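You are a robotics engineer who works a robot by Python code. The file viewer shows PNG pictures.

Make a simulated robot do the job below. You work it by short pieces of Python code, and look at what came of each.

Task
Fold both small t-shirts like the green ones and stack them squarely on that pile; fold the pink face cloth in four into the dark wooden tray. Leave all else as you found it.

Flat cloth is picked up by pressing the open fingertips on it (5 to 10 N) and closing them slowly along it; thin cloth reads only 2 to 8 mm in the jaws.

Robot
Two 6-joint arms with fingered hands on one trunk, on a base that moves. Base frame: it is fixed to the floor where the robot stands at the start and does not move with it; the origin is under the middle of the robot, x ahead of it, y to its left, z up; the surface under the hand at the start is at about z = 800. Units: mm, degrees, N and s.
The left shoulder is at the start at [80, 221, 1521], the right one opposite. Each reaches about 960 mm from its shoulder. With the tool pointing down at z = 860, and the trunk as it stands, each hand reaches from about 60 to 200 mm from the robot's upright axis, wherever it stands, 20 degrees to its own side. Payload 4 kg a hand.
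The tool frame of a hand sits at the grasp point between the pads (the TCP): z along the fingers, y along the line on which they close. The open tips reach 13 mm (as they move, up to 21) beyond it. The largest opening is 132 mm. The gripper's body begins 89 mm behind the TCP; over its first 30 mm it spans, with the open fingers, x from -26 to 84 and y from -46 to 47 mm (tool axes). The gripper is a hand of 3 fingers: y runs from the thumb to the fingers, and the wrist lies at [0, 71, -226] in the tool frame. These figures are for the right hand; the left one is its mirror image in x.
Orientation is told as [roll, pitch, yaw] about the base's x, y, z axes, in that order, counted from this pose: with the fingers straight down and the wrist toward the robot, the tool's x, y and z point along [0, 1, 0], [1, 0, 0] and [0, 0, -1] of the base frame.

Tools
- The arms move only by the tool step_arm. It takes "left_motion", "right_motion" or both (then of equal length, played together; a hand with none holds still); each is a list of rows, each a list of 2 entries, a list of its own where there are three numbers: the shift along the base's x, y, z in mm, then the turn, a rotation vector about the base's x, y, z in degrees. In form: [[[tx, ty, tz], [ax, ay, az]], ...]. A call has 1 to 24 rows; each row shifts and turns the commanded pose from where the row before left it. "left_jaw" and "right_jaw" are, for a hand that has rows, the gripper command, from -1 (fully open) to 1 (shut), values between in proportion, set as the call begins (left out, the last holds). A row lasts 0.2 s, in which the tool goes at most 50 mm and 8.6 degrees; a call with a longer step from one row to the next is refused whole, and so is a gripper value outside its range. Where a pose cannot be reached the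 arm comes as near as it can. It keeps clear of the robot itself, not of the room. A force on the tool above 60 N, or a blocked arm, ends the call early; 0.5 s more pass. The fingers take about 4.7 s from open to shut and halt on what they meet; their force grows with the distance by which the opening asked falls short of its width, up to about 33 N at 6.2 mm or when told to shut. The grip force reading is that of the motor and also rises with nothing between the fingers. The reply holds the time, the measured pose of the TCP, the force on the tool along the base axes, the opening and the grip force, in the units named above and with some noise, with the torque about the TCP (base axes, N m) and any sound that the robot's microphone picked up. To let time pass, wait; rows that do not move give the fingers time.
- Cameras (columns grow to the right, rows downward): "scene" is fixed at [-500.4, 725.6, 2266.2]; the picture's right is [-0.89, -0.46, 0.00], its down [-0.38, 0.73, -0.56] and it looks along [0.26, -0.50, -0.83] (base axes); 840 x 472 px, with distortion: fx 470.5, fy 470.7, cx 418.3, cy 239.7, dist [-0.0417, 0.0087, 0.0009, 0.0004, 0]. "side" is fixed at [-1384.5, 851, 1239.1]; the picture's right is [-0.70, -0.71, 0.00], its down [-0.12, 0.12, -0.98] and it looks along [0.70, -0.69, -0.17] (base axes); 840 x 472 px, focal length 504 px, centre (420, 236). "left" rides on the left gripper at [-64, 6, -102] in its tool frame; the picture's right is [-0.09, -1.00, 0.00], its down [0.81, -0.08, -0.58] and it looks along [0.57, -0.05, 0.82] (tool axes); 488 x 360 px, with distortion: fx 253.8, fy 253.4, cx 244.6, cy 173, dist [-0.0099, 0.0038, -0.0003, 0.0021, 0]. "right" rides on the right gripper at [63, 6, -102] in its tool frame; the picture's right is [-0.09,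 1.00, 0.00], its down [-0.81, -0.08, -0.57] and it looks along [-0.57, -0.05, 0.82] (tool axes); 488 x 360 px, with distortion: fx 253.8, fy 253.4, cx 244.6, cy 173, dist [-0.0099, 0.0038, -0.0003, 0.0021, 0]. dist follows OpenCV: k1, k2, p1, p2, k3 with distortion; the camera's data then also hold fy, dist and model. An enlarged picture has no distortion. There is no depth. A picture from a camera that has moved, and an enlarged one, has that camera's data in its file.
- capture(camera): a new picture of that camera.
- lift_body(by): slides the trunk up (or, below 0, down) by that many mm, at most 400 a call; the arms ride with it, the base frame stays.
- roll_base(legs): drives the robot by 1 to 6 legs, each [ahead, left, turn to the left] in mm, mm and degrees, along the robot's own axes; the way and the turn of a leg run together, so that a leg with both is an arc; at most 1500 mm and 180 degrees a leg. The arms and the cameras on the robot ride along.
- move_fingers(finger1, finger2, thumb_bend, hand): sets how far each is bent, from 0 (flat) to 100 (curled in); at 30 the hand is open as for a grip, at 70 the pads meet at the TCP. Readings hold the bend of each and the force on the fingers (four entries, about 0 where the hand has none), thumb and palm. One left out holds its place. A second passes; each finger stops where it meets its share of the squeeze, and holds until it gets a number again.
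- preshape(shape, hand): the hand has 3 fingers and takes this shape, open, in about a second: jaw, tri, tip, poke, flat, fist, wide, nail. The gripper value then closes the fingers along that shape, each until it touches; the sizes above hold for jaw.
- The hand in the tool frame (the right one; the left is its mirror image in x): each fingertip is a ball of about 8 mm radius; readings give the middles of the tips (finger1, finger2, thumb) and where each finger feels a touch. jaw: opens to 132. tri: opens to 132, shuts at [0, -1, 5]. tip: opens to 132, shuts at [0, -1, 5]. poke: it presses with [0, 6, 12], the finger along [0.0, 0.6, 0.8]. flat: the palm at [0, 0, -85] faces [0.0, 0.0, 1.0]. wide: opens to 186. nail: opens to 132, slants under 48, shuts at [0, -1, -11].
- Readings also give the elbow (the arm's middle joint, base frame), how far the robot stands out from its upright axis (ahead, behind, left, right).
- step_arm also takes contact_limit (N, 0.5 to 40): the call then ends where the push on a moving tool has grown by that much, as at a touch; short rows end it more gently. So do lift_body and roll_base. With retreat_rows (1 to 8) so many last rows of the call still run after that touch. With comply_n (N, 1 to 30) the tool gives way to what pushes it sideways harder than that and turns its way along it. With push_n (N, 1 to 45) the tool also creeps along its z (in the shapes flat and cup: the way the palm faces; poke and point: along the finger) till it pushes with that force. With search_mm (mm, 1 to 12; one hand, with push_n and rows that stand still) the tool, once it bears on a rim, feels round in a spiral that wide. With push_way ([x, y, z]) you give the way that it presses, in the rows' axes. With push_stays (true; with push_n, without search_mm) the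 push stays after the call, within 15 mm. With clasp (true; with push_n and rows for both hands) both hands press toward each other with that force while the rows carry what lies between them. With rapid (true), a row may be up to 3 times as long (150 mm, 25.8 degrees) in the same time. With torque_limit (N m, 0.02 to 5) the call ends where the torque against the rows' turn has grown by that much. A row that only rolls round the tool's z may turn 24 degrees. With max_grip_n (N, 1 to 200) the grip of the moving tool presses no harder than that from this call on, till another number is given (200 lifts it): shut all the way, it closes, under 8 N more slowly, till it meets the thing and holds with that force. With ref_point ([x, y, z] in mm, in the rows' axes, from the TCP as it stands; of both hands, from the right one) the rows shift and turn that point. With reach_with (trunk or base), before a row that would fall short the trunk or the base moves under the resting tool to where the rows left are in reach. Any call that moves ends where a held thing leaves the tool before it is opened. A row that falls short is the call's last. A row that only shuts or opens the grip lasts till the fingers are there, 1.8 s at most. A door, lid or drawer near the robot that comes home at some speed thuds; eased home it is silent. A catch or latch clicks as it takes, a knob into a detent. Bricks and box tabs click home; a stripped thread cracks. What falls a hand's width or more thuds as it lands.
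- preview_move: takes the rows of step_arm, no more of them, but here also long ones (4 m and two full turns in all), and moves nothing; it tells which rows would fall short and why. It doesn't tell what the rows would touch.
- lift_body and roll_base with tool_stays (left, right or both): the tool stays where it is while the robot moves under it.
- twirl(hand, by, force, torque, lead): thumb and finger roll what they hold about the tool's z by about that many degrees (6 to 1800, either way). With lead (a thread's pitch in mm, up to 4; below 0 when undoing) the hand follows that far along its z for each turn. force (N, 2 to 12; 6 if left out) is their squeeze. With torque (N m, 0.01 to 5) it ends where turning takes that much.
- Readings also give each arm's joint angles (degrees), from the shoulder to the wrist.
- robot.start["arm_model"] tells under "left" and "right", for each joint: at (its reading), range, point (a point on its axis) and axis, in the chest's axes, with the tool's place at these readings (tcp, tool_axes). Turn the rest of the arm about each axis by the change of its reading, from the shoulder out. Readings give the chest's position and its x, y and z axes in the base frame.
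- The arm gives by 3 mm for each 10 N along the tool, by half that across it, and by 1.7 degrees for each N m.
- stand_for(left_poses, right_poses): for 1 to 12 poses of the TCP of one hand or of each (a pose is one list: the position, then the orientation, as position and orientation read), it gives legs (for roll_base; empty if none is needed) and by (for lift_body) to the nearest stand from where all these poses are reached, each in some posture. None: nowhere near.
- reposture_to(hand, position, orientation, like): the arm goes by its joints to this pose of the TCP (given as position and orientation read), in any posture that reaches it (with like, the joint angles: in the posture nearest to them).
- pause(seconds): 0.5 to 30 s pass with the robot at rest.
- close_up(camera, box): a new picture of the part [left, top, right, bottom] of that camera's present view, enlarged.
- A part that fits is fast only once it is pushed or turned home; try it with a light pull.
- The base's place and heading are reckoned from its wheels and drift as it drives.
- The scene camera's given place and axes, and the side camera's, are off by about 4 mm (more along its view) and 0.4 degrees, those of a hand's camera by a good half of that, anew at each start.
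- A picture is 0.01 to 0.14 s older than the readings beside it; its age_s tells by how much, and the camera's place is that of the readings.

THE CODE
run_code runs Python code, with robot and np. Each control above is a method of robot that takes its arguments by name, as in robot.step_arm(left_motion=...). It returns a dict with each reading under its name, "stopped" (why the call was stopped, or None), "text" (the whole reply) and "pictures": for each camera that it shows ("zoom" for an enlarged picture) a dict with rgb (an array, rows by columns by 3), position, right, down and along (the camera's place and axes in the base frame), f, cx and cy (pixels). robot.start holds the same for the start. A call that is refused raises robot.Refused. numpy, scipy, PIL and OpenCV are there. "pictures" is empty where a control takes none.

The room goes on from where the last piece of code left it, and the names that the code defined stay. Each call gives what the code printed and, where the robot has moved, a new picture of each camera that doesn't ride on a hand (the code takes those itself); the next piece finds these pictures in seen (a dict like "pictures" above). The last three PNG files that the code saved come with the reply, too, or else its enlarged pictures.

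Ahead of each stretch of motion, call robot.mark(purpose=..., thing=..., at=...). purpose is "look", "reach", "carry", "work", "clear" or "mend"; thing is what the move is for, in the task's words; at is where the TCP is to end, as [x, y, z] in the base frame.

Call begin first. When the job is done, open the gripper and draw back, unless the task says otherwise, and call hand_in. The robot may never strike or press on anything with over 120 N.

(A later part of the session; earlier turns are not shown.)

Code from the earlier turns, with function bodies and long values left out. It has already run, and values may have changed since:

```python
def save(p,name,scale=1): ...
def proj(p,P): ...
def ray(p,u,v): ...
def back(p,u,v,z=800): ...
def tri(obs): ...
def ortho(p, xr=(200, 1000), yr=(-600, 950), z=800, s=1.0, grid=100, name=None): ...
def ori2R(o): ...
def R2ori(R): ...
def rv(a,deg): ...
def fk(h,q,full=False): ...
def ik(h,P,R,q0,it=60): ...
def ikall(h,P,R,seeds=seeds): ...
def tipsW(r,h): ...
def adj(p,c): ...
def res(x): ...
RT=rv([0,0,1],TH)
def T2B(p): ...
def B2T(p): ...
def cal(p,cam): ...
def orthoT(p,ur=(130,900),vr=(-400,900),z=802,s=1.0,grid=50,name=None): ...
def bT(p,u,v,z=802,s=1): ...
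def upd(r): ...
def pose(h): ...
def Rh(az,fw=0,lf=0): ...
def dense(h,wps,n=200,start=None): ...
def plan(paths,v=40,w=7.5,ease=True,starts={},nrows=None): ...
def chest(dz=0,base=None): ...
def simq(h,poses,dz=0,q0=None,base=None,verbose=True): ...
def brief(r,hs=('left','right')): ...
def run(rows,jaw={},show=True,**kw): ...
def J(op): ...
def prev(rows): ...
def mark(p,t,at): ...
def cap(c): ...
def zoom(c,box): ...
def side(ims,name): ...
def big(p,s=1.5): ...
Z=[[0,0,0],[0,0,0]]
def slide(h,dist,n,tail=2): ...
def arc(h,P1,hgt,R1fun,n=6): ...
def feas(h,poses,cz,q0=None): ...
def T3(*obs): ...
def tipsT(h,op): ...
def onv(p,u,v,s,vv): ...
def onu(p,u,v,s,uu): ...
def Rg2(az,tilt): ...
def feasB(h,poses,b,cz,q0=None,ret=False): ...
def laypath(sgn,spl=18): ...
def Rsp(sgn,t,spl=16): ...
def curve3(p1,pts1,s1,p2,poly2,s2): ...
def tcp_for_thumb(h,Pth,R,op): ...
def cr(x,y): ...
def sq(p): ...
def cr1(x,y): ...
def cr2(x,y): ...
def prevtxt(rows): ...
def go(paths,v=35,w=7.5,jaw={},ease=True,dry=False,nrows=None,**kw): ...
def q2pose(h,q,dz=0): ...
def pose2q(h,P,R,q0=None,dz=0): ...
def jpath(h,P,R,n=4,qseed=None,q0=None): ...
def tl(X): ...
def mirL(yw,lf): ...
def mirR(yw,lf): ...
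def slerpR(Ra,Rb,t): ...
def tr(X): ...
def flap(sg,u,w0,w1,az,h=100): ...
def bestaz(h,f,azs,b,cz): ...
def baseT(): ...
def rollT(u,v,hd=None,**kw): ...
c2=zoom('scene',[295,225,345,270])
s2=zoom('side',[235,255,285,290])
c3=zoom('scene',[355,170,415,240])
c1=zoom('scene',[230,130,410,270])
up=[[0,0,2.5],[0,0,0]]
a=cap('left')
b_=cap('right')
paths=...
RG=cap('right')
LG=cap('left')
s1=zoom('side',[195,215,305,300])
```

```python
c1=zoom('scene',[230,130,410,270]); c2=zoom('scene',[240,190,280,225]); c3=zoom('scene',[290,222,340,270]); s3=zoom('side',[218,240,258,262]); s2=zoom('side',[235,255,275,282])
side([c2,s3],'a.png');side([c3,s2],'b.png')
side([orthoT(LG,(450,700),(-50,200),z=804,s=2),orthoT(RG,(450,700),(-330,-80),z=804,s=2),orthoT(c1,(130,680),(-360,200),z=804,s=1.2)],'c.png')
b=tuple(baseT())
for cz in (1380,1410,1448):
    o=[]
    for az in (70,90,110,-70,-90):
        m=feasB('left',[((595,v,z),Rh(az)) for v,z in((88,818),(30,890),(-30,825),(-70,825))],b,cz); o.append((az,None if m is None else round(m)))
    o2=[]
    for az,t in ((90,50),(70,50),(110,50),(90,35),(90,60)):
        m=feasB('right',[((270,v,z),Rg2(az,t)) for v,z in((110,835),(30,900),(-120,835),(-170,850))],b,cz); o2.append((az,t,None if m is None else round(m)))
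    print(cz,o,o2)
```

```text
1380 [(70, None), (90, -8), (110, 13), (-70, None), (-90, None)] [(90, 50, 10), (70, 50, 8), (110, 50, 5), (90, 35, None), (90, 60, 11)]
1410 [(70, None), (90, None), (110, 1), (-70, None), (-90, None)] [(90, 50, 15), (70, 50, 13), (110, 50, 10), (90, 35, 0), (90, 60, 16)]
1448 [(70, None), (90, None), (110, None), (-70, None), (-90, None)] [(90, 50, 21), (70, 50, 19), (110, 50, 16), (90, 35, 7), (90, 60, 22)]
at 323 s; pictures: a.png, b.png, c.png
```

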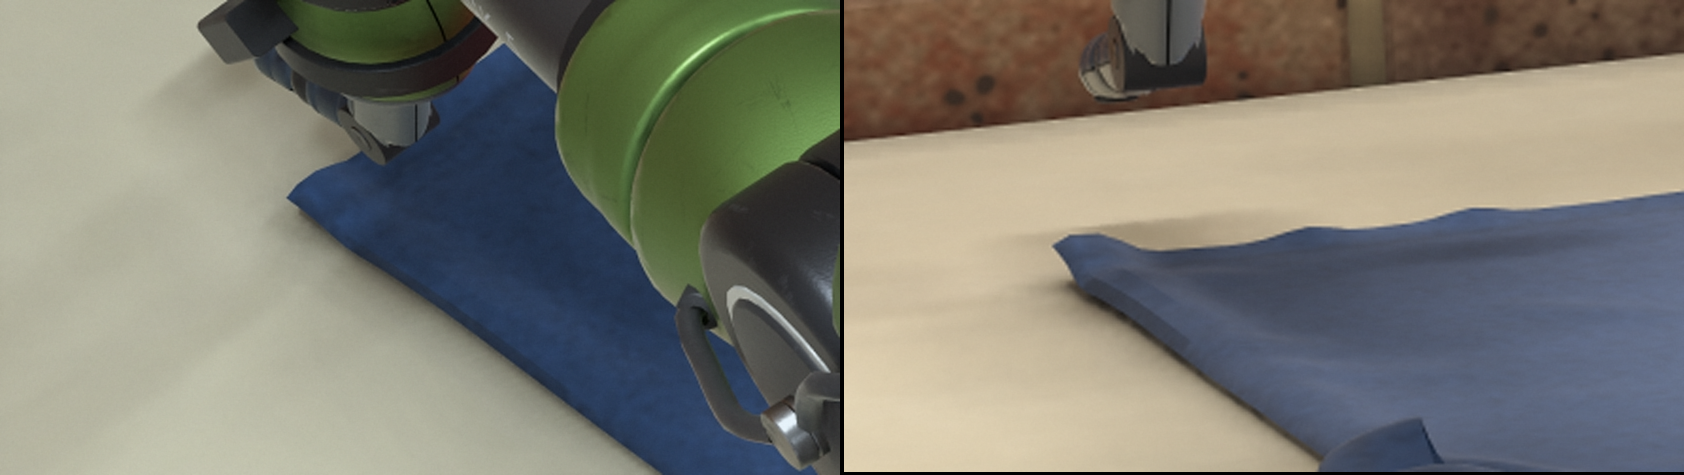

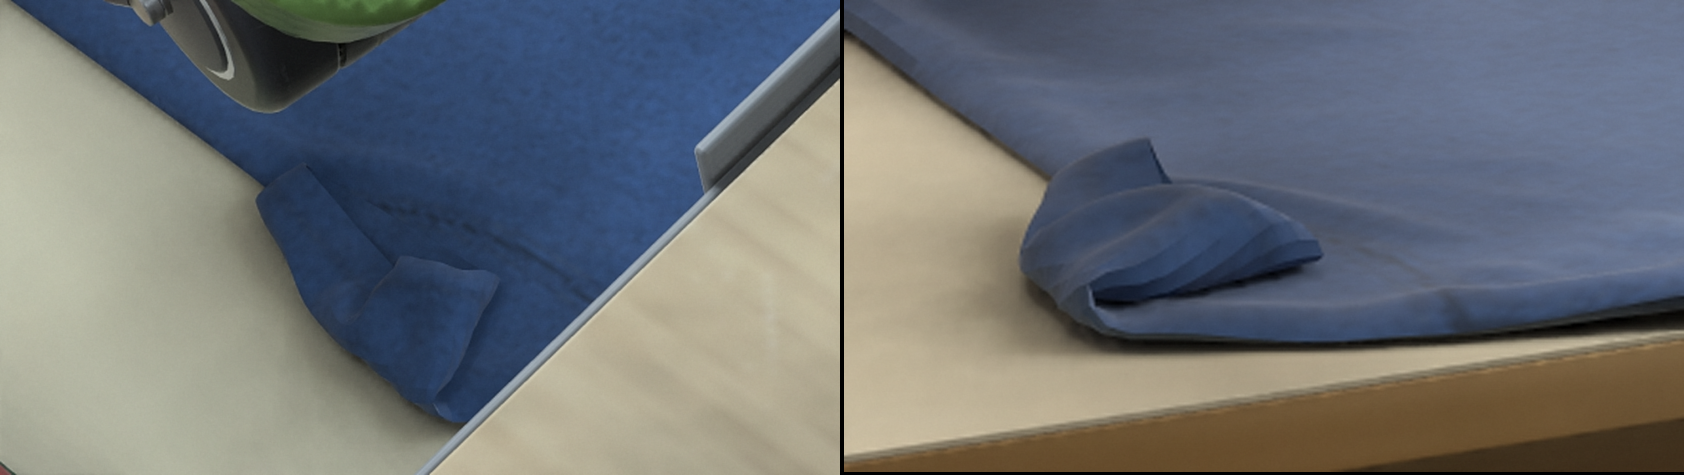

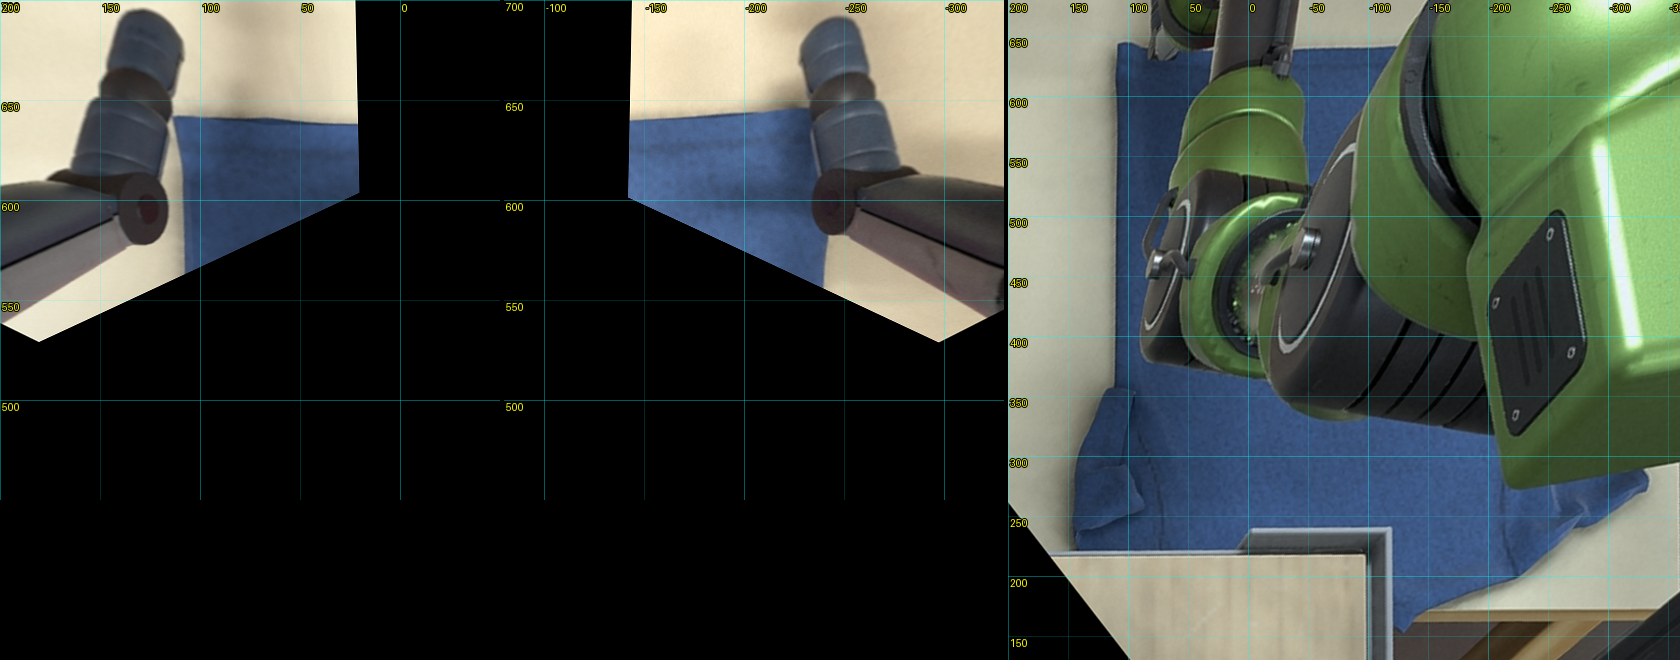

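```python
print('cuff top corner',T3((c3,498,274,1),(s2,1320-844,248,1)))
print('cuff low corner',T3((c3,304,165,1),(s2,1148-844,139,1)))
print('top edge kink',T3((c3,437,400,1),(s2,1090-844,288,1)))
print('cuff pleat',T3((c3,400,257,1),(s2,1195-844,183,1)))
print('hem corner',T3((c2,289,198,1),(s3,1055-844,245,1),(LG,503,250,1.5)))
def farp(sg,az): return [((605,-66+sg*w,z),Rh(az)) for w,z in((155,818),(95,890),(35,825),(0,825))]
res=[]
for bu in (-30,0,30):
  for bv,hd in ((-40,10),(-66,0),(0,0),(-20,-10)):
    for cz in (1400,1440,1480):
        b=(bu,bv,hd)
        f=[feasB('left',farp(1,az),b,cz) for az in (90,105)]
        n=feasB('right',[((270,v,z),Rg2(80,52)) for v,z in((110,835),(30,900),(-120,835),(-170,850))],b,cz)
        res.append((b,cz,[None if m is None else round(m) for m in f],None if n is None else round(n)))
for x in res: print(x)
```

```text
cuff top corner (array([255.9,  87. , 808.2]), [[-0.4, 0.2], [0.0, 0.4]])
cuff low corner (array([343.6,  99.8, 817.8]), [[0.4, -0.4], [-1.6, 0.9]])
top edge kink (array([232. , 143. , 812.2]), [[-1.6, 1.2], [2.8, -0.4]])
cuff pleat (array([283.1, 107.2, 820.1]), [[2.2, -1.9], [-5.6, 2.0]])
hem corner (array([639.4, 110. , 808.6]), [[-0.9, -1.6], [-1.2, 1.4], [0.6, 0.1]])
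((-30, -40, 10), 1400, [3, 15], 10)
((-30, -40, 10), 1440, [None, -7], 16)
((-30, -40, 10), 1480, [None, None], 23)
((-30, -66, 0), 1400, [20, 28], 16)
((-30, -66, 0), 1440, [18, 25], 23)
((-30, -66, 0), 1480, [-1, 12], 29)
((-30, 0, 0), 1400, [20, 27], 12)
((-30, 0, 0), 1440, [6, 16], 18)
((-30, 0, 0), 1480, [None, -8], 25)
((-30, -20, -10), 1400, [20, 28], 16)
((-30, -20, -10), 1440, [25, 33], 23)
((-30, -20, -10), 1480, [17, 24], 29)
((0, -40, 10), 1400, [21, 28], 8)
((0, -40, 10), 1440, [6, 16], 14)
((0, -40, 10), 1480, [None, -5], 21)
((0, -66, 0), 1400, [18, 27], 14)
((0, -66, 0), 1440, [23, 32], 20)
((0, -66, 0), 1480, [18, 25], 27)
((0, 0, 0), 1400, [23, 31], 9)
((0, 0, 0), 1440, [21, 28], 15)
((0, 0, 0), 1480, [5, 15], 22)
((0, -20, -10), 1400, [19, 27], 15)
((0, -20, -10), 1440, [24, 32], 21)
((0, -20, -10), 1480, [28, 33], 27)
((30, -40, 10), 1400, [22, 30], 6)
((30, -40, 10), 1440, [22, 28], 12)
((30, -40, 10), 1480, [7, 16], 19)
((30, -66, 0), 1400, [17, 25], 11)
((30, -66, 0), 1440, [22, 30], 18)
((30, -66, 0), 1480, [27, 34], 25)
((30, 0, 0), 1400, [22, 30], 7)
((30, 0, 0), 1440, [27, 35], 13)
((30, 0, 0), 1480, [20, 26], 20)
((30, -20, -10), 1400, [18, 26], 12)
((30, -20, -10), 1440, [23, 31], 18)
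((30, -20, -10), 1480, [28, 37], 25)
at 323 s; pictures: none, as the robot has not moved
```

```python
mark('reach','blue t-shirt',(605,90,850))
rollT(-12,-66,0)
RLf=Rh(97);RRn=Rg2(85,50)
PRp=tcp_for_thumb('right',(274,55,835),RRn,36)
wl=jpath('left',(606,88,862),RLf,3,qseed=[0,30,0,50,0,-70,100]);wr=jpath('right',PRp,RRn,3,qseed=[0,0,0,100,40,-70,-60])
print([w[0].round() for w in wl],[w[0].round() for w in wr])
go({'left':wl,'right':wr},v=40,dry=True)
```

```text
t 324.6 stopped: None
  left [712.7 -58.1 875.6] az -12 zdir [ 0.72 -0.16 -0.67] F [-1.   0.2 -1.3] open 28.9 grip 0.2 ff [0.0, 0.1, 0.0, 0.0, 0.0, 0.0]
  right [ 663.5 -353.7  875.3] az -7 zdir [ 0.74 -0.08 -0.67] F [-0.6 -0.3 -0.4] open 29.1 grip 0.0 ff [0.0, 0.1, 0.1, 0.1, 0.0, 0.0]
base [-15.7 -65.4   0. ] chest z 1448.1
jpath left [-19.  30.   0.  56.  -1. -78.   7.] -> [  1.  25.   0.  65.  40. -86.  95.] err 0.4
jpath right [  6.  15.   0.  78.   0. -85.   0.] -> [-49. -11.   0. 105.   6. -86. -36.] err 0.0
[array([698.,  18., 868.]), array([658.,  70., 857.]), array([606.,  88., 862.])] [array([ 587., -149.,  862.]), array([448.,  -2., 855.]), array([275.,  69., 858.])]
left err 0.3 margins [ 89.  91.  52. 124.  29.  77.] maxstep 6 q [  1.  25.   0.  65.  40. -86.  95.] | wrist u<=605 v -26..158 elbow u>=255 v 80..153 z>=1125
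right err 0.4 margins [ 58.  55.  42. 158.  29. 136.] maxstep 4 q [-49. -11.   0. 105.   6. -86. -36.] | wrist u<=538 v -326..-58 elbow u>=38 v -317..-270 z>=1071
ok 17 rows
at 325 s; pictures: scene, side
```

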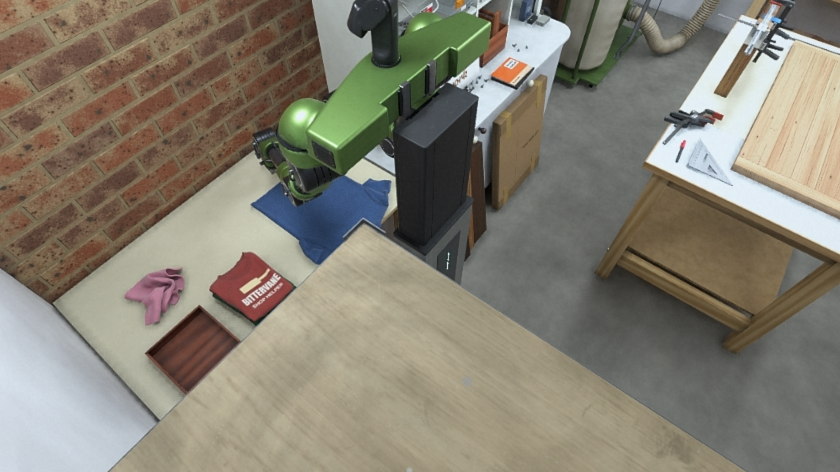

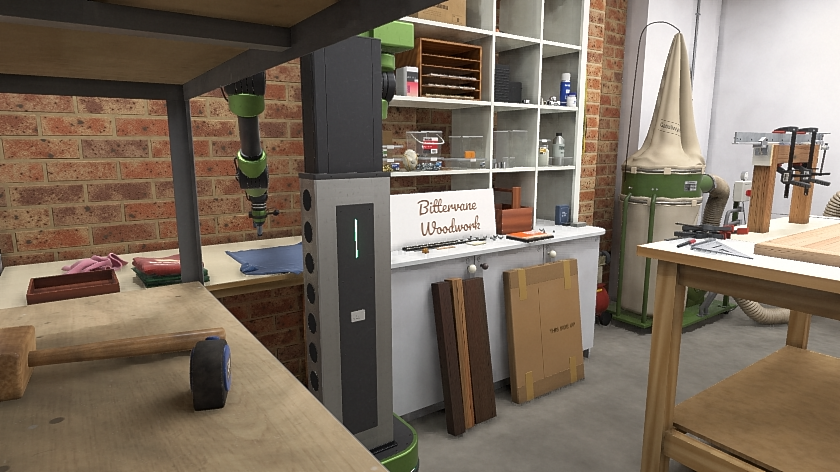

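```python
cF=zoom('scene',[245,165,405,270]); cF2=zoom('scene',[355,170,400,225])
side([orthoT(cF,(130,680),(-360,200),z=804,s=1.3),orthoT(cF2,(150,400),(-360,-160),z=804,s=2.8)],'c.png')
wl=[(p+[0,0,dz],R) for (p,R),dz in zip(wl,(20,22,0))];wr=[(p+[0,0,dz],R) for (p,R),dz in zip(wr,(25,30,0))]
go({'left':wl,'right':wr},v=40,jaw={'left':J(34),'right':J(36)})
RG=cap('right');LG=cap('left');side([big(LG,1.5),big(RG,1.5)],'a.png')
RGz=zoom('right',[100,20,320,200]);save(RGz,'b.png',2)
```

```text
left err 0.2 margins [ 89.  91.  53. 124.  28.  77.] maxstep 6 q [  1.  25.   0.  65.  40. -86.  95.] | wrist u<=605 v -26..158 elbow u>=255 v 80..153 z>=1125
right err 0.5 margins [ 58.  55.  42. 158.  24. 136.] maxstep 4 q [-49. -11.   0. 105.   6. -86. -36.] | wrist u<=538 v -326..-58 elbow u>=38 v -317..-270 z>=1071
t 329.1 stopped: None
  left [605.9  88.  862. ] az 97 zdir [ 0. -0. -1.] F [-0.3  0.5 -1. ] open 33.6 grip 0.1 ff [0.0, 0.1, 0.0, 0.1, 0.1, 0.0]
  right [275.5  69.7 858.2] az 85 zdir [ 0.06  0.76 -0.65] F [ 0.7 -0.5  0. ] open 36.0 grip 0.1 ff [0.0, 0.0, 0.0, 0.1, 0.0, 0.1]
at 329 s; pictures: scene, side, c.png, a.png, b.png
```

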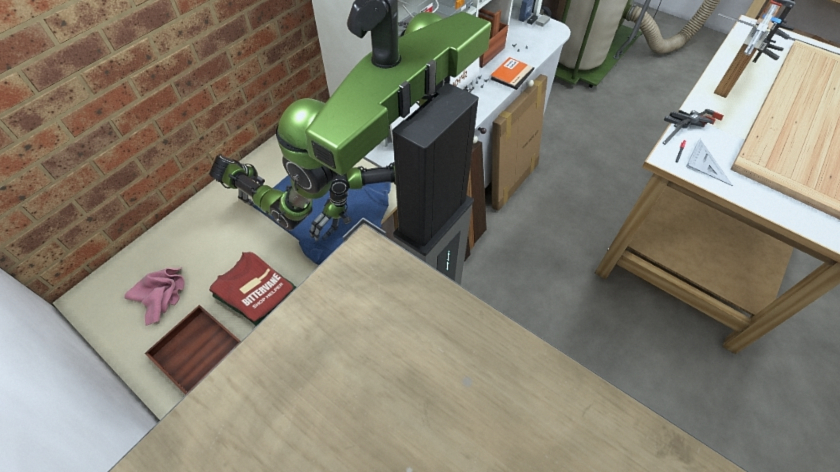

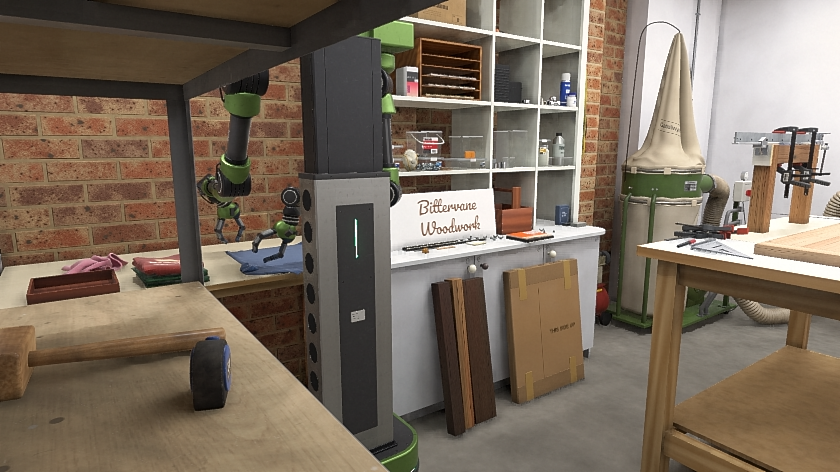

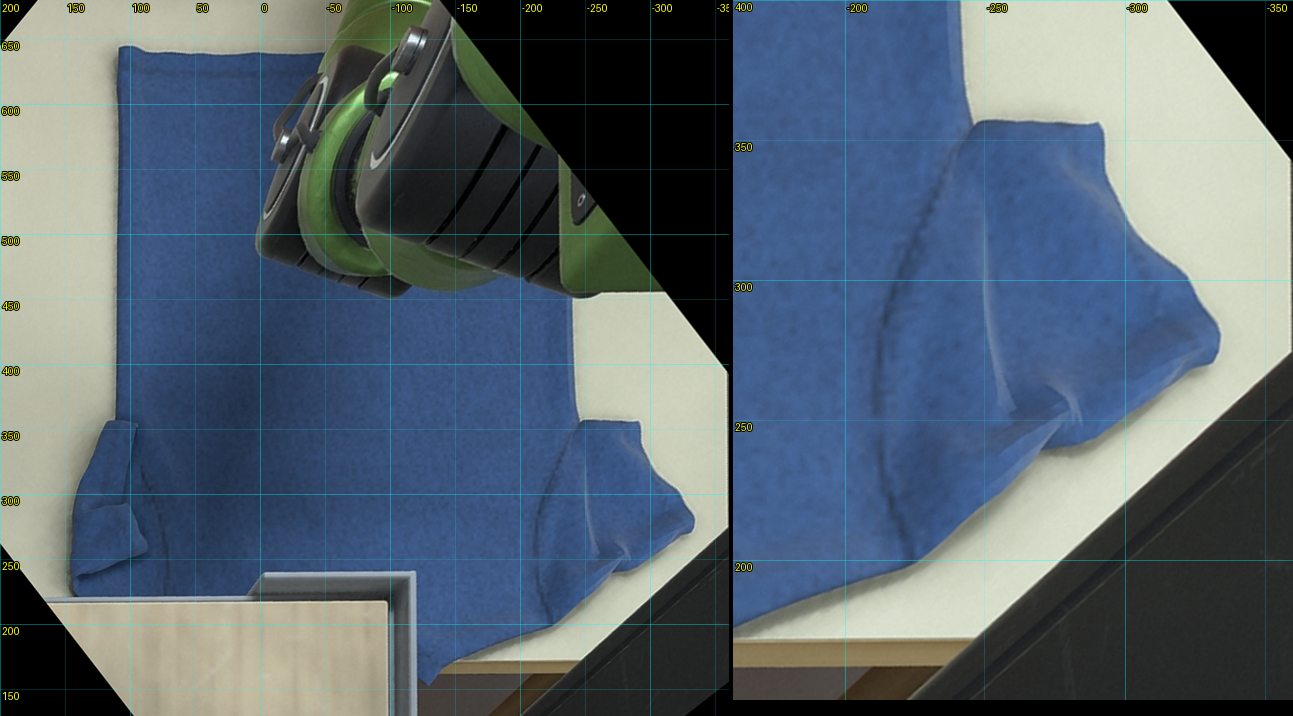

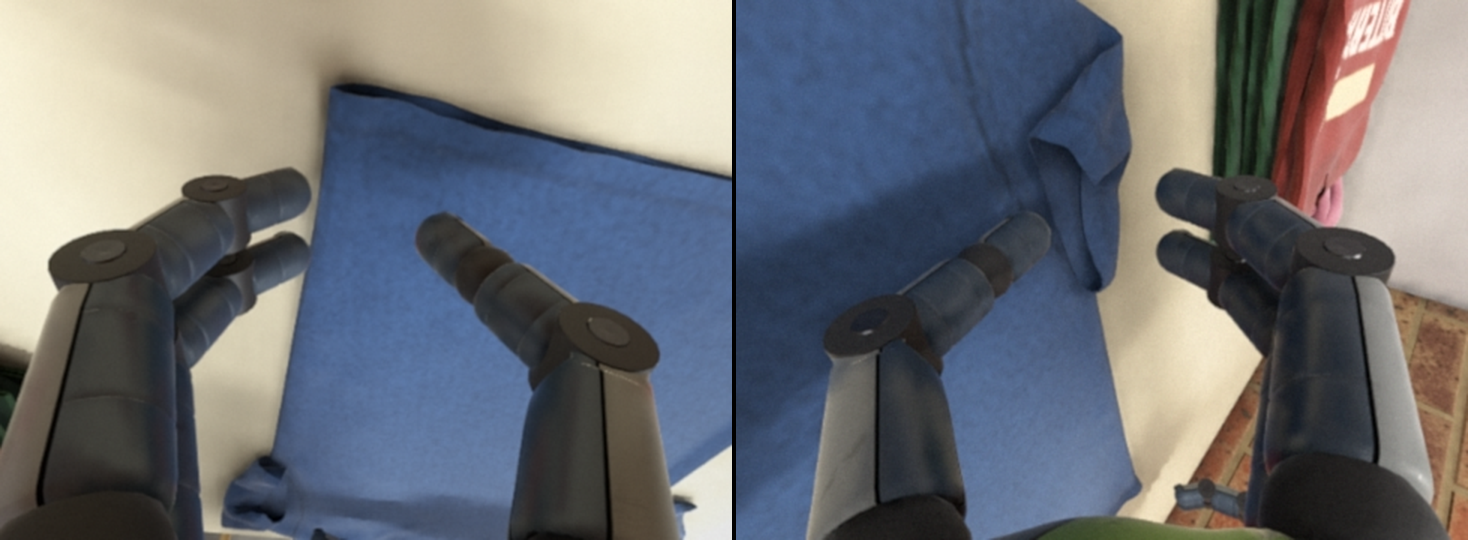

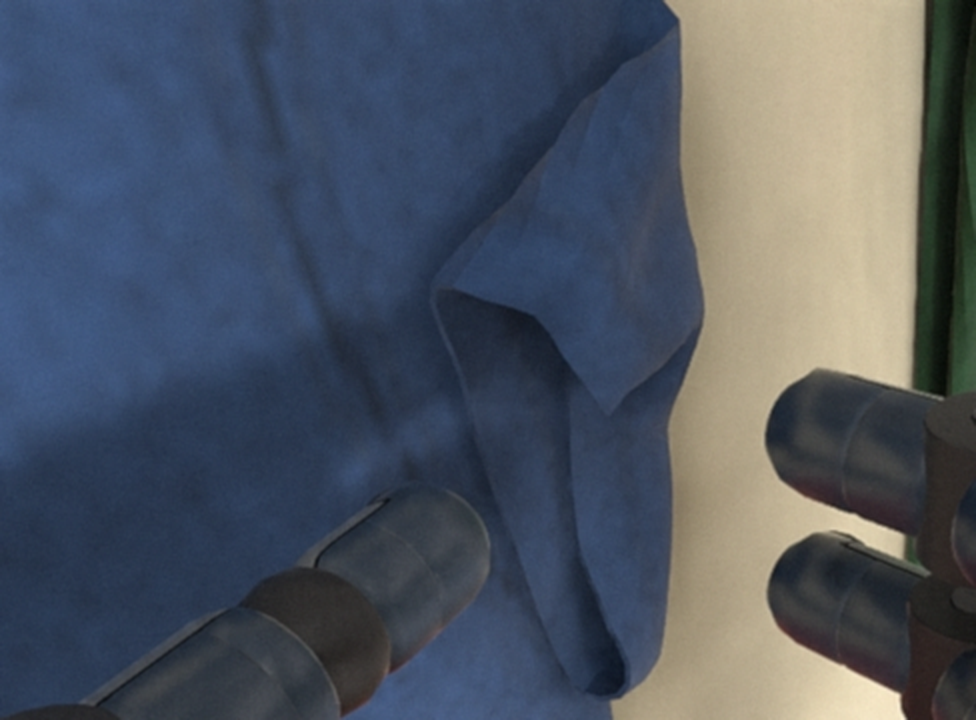

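```python
print(T3((RGz,438,292,2),(c3,498,274,1)))
print(T3((RGz,612,412,2),(c3,400,257,1)))
curve3(RGz,[(490,303),(535,320),(575,368)],2,c3,[(498,274),(483,270),(440,262),(400,257)],1)
print('lower',bT(RGz,465,400,806,2),bT(RGz,500,530,806,2))
print('hem corner',bT(LG,331,88,808,1.5),bT(LG,300,290,803,1.5),bT(LG,730,180,803,1.5))
```

```text
(array([254.7,  87.8, 810.4]), [[-0.3, -0.6], [-0.6, -0.2]])
(array([282.6, 108.6, 820.3]), [[0.6, 1.0], [0.4, 0.8]])
(490, 303) -> [257.2  92.  816.1] [483. 270.] err 2.5
(535, 320) -> [261.1  96.5 819.9] [465. 267.] err 1.4
(575, 368) -> [271.6 102.2 820.3] [433. 261.] err 1.4
lower [274.3  90.7 806. ] [299.3  90.5 806. ]
hem corner [636.4 109.4 808. ] [529.9 109.4 803. ] [635.9 -72.6 803. ]
at 329 s; pictures: none, as the robot has not moved
```

```python
P1=tcp_for_thumb('right',(272,78,817),RRn,36);P2=tcp_for_thumb('right',(271,111,815.5),RRn,36)
go({'left':[((612,80,835),RLf),((612,80,821),RLf)],'right':[(P1,RRn),(P2,RRn)]},v=14,jaw={'left':J(32)})
a=cap('right')
mark('work','blue t-shirt',(612,64,816))
run({'left':[Z]*5},push_n=6)
b_=cap('left');side([big(b_,1.5),big(a,1.5)],'a.png')
```

```text
left err 0.4 margins [107.  92.  51. 123.  30.  78.] maxstep 4 q [ -0.  28.   0.  53.  41. -79.  90.] | wrist u<=603 v 150..156 elbow u>=257 v 151..153 z>=1126
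right err 0.3 margins [ 52.  55.  44. 158.  30. 136.] maxstep 2 q [-55.  -5.   0.  95.   5. -82. -30.] | wrist u<=264 v -52..-1 elbow u>=41 v -313..-283 z>=1071
t 330.9 stopped: None
  left [612.3  79.5 821.2] az 97 zdir [-0.01  0.   -1.  ] F [-0.4  0.7 -1.6] open 31.9 grip 0.1 ff [0.1, 0.0, 0.0, 0.0, 0.1, 0.0]
  right [272.3 125.1 838.4] az 85 zdir [ 0.07  0.76 -0.64] F [ 0.7 -0.5 -0.2] open 36.0 grip 0.1 ff [0.0, 0.0, 0.0, 0.0, 0.0, 0.1]
t 332.3 stopped: None
  left [612.8  79.3 814.7] az 97 zdir [-0.  0. -1.] F [-2.3  0.4  8.5] open 32.4 grip 0.2 ff [0.0, 0.0, 0.0, 0.1, 0.1, 0.0]
at 332 s; pictures: scene, side, a.png
```

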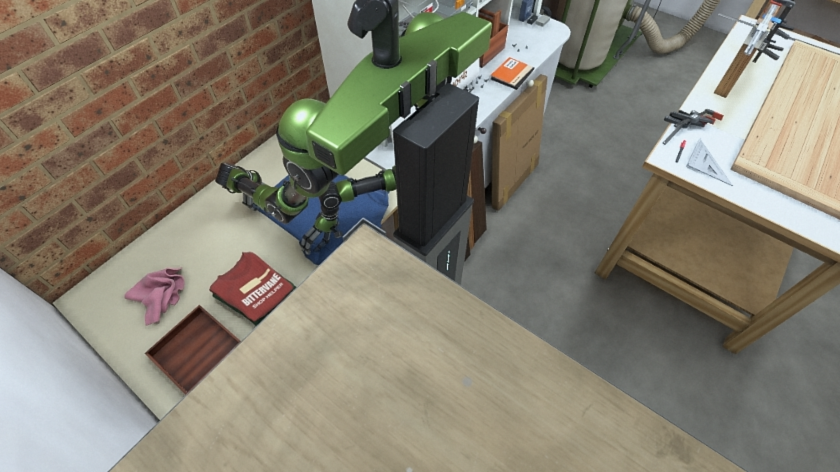

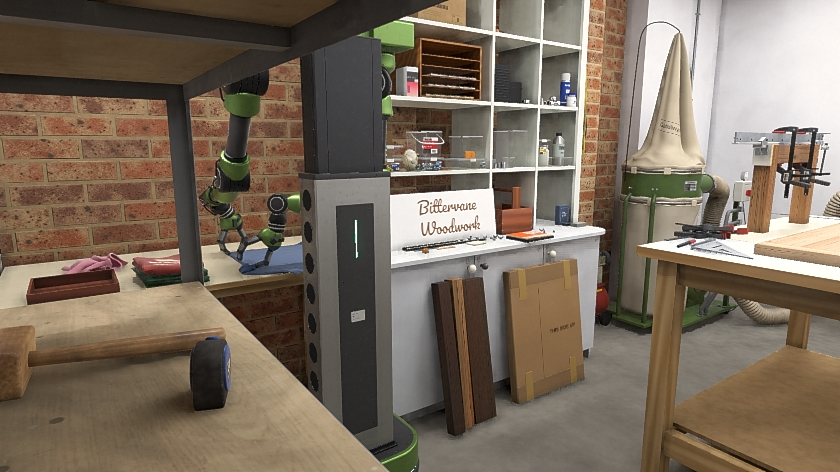

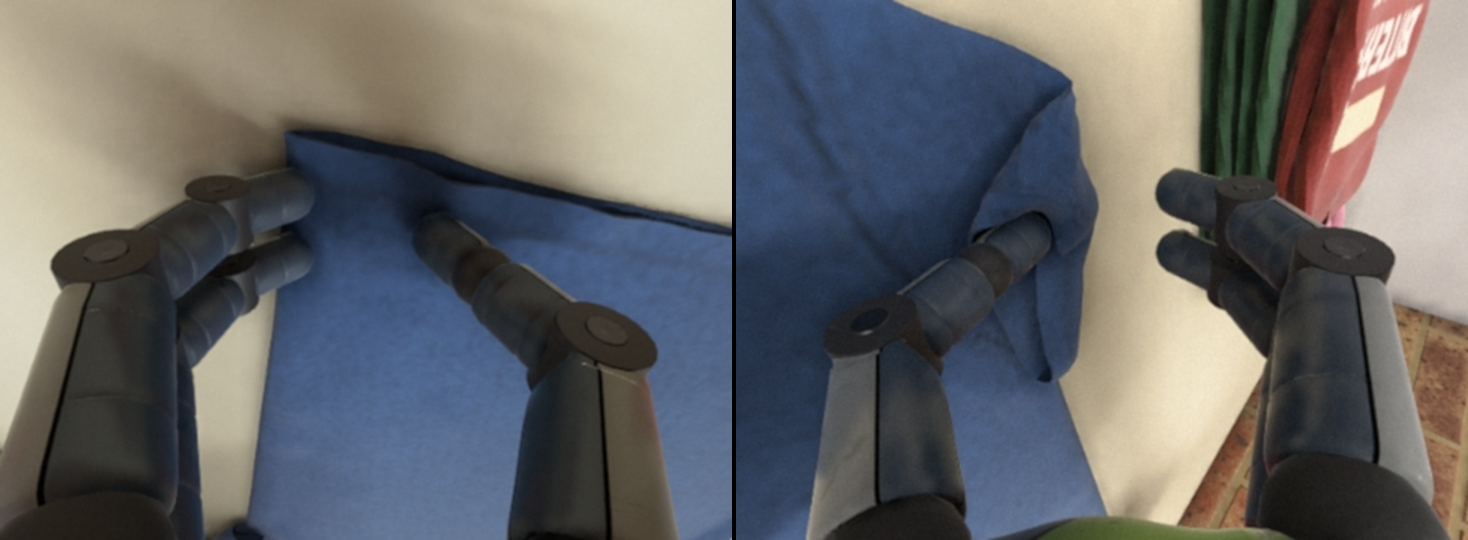

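```python
run({'left':slide('left',-14,6,4)},jaw={'left':1},push_n=6)
d=(RT@np.array([0.2,1.8,-1.0])).tolist()
run({'right':[[d,[0,0,0]]]*4+[Z]*4},jaw={'right':1})
side([big(cap('left'),1.5),big(cap('right'),1.5)],'a.png')
```

```text
t 335.0 stopped: None
  left [615.5  66.1 814.1] az 97 zdir [-0.01  0.   -1.  ] F [-0.8  1.1  3.7] open 0.3 grip 32.8 ff [0.1, 0.0, 0.0, 0.0, 0.1, 0.0]
t 337.4 stopped: None
  right [272.6 132.6 834.7] az 85 zdir [ 0.07  0.76 -0.64] F [ 0.5 -1.1  0. ] open 0.0 grip 33.1 ff [0.0, 0.1, 0.0, 0.1, 0.0, 0.0]
at 338 s; pictures: scene, side, a.png
```

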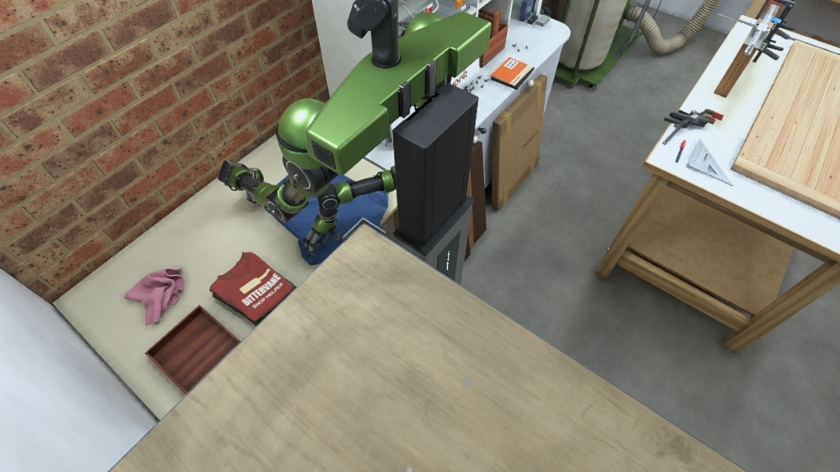

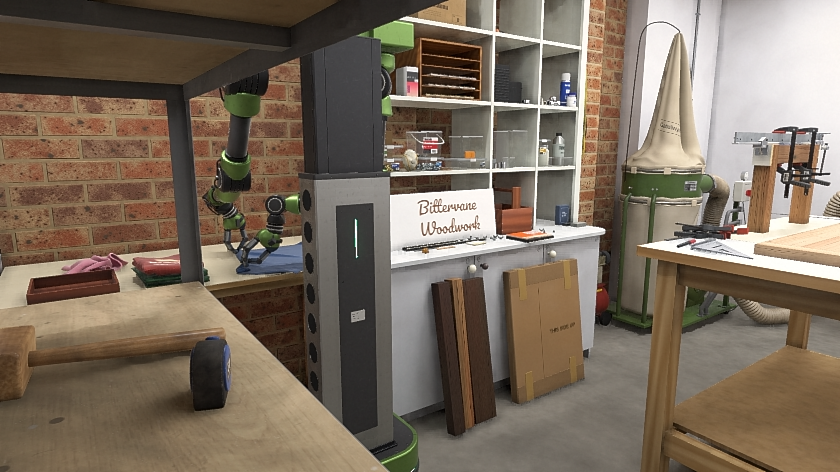

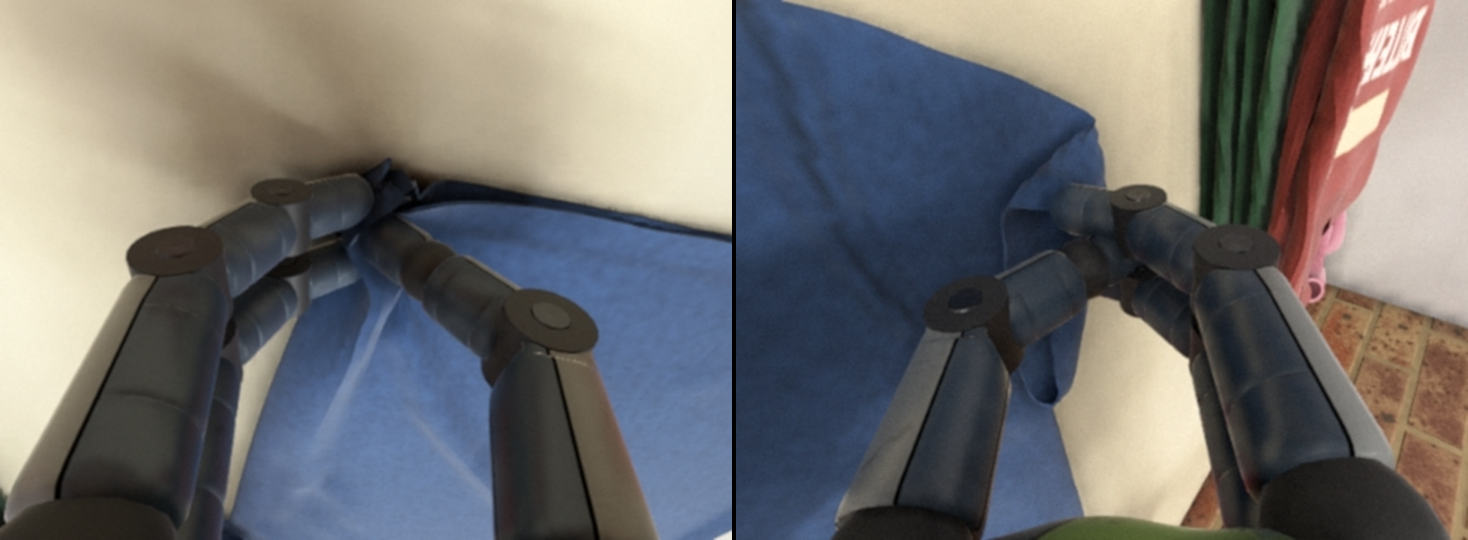

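```python
paths={'left':[((615,61,825),RLf),((614,44,841),RLf),((613,24,843),RLf),((612,10,835),RLf)],
 'right':[((272,92,895),RRn),((272,17,915),RRn),((272,-48,882),RRn),((272,-82,846),RRn)]}
mark('work','blue t-shirt',(272,-82,846))
go(paths,v=18)
LG=cap('left');RG=cap('right');side([big(LG,1.5),big(RG,1.5)],'a.png')
s1=zoom('side',[215,225,305,285]); save(s1,'b.png',1.5)
c1=zoom('scene',[240,165,400,270]); side([c1,orthoT(c1,(130,680),(-360,200),z=808,s=1.2)],'c.png')
```

```text
left err 0.1 margins [ 99.  94.  48. 123.  36.  75.] maxstep 2 q [ -8.  28.   0.  55.  40. -76.  97.] | wrist u<=607 v 80..135 elbow u>=268 v 124..145 z>=1134
right err 0.5 margins [ 51.  41.  27. 155.  20. 108.] maxstep 4 q [-22. -25.   0. 114.   9. -84. -64.] | wrist u<=260 v -208..2 elbow u>=-55 v -347..-281 z>=1071
t 341.8 stopped: None
  left [610.9   8.3 833. ] az 97 zdir [-0. -0. -1.] F [-0.5  0.5 -1.5] open 0.1 grip 32.7 ff [0.0, 0.1, 0.0, 0.1, 0.0, 0.0]
  right [272.8 -82.6 845.9] az 85 zdir [ 0.06  0.76 -0.64] F [ 0.5 -1.  -0.4] open 0.0 grip 3.0 ff [0.0, 0.0, 0.0, 0.1, 0.0, 0.0]
at 342 s; pictures: scene, side, a.png, b.png, c.png
```

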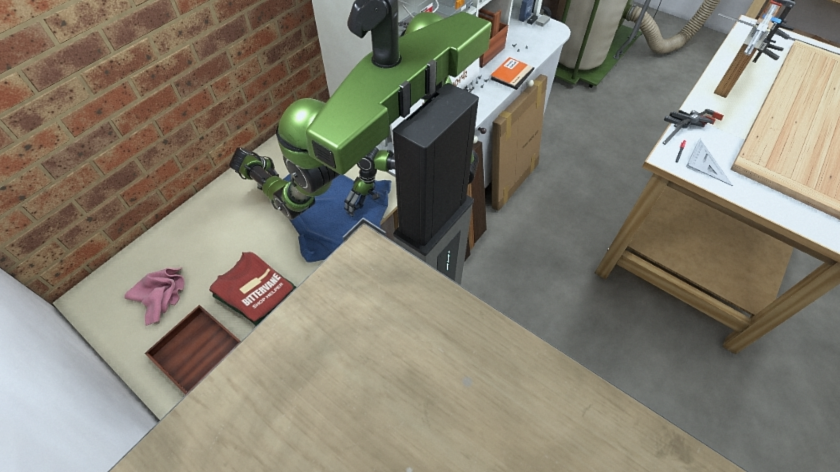

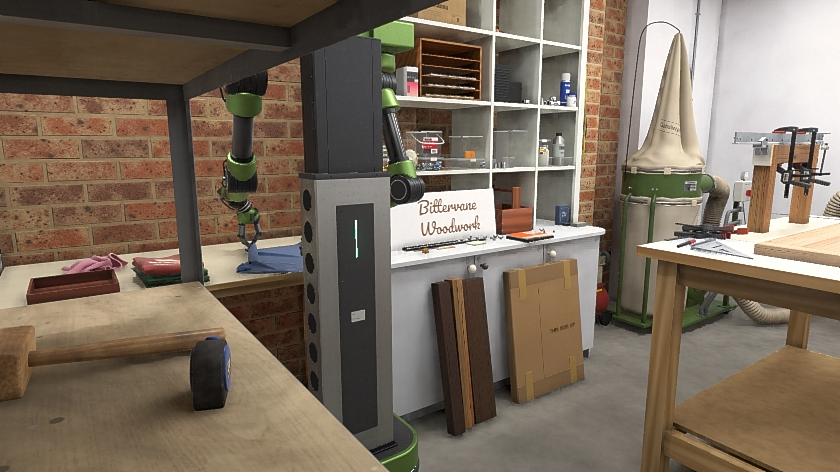

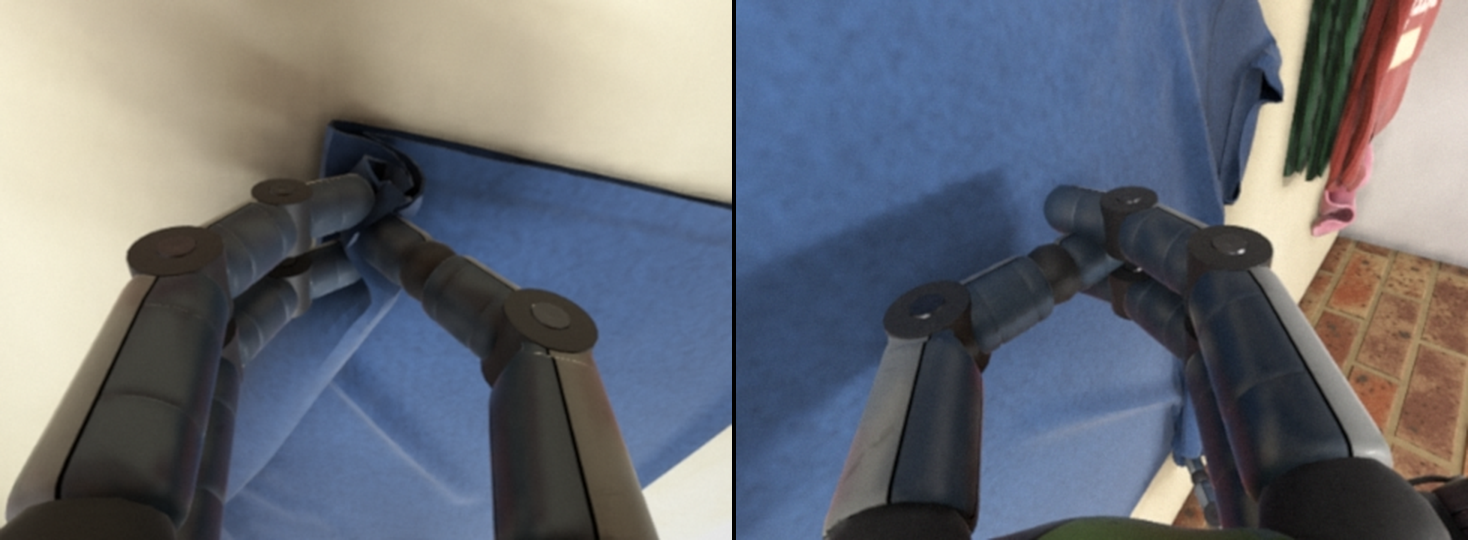

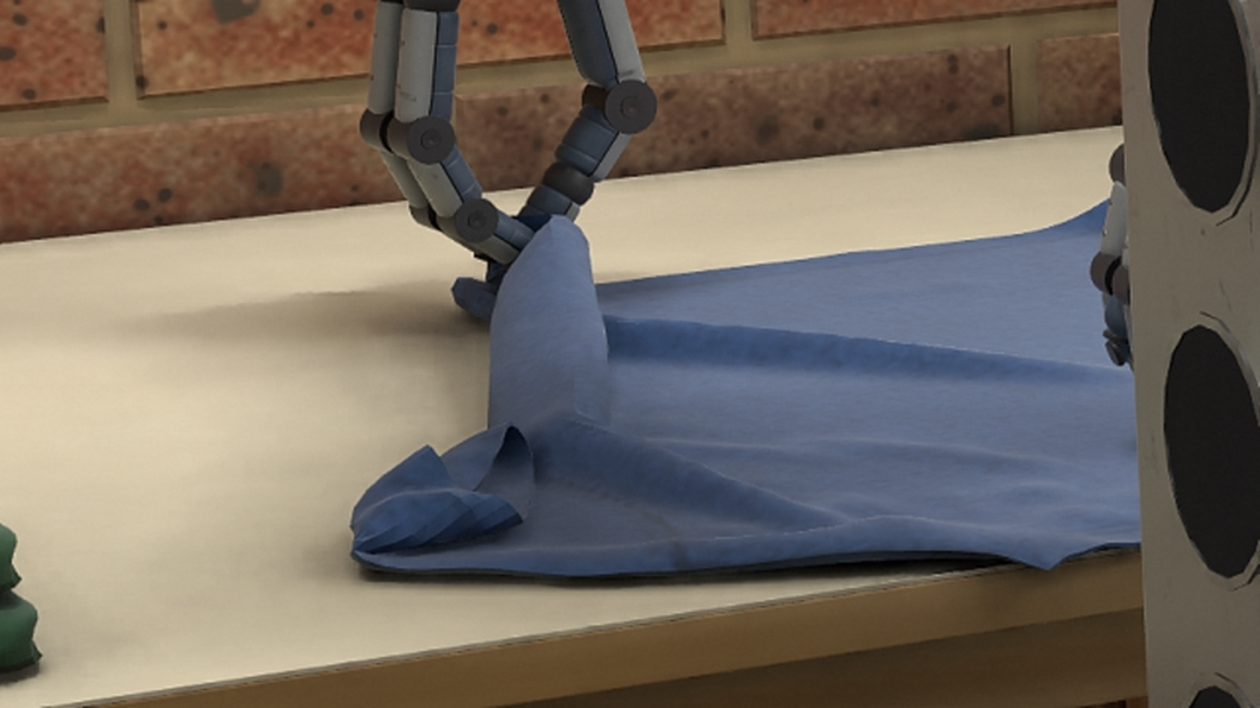

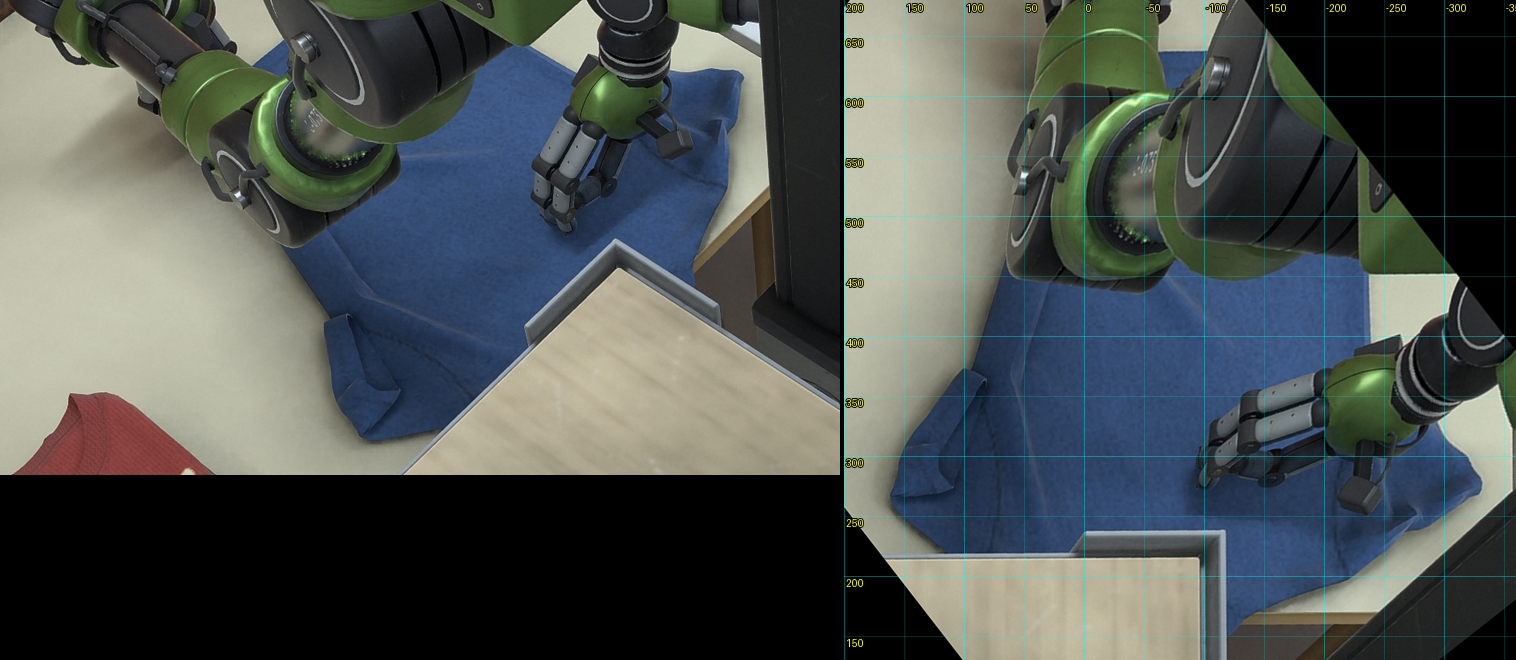

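```python
c3=zoom('scene',[290,222,340,270]); s2=zoom('side',[232,248,277,280])
side([c3,s2],'a.png')
RGz=zoom('right',[280,0,400,150]); LGz=zoom('left',[180,50,330,170]); side([big(RGz,1.6),big(LGz,1.6)],'b.png')
print('hem crease',bT(LG,326,135,808,1.5),'hem',bT(LG,730,207,803,1.5))
orthoT(c3,(200,430),(0,200),z=812,s=3.5,name='c.png')
```

```text
hem crease [632.6  27.7 808. ] hem [ 636.9 -128.9  803. ]
at 342 s; pictures: a.png, b.png, c.png
```

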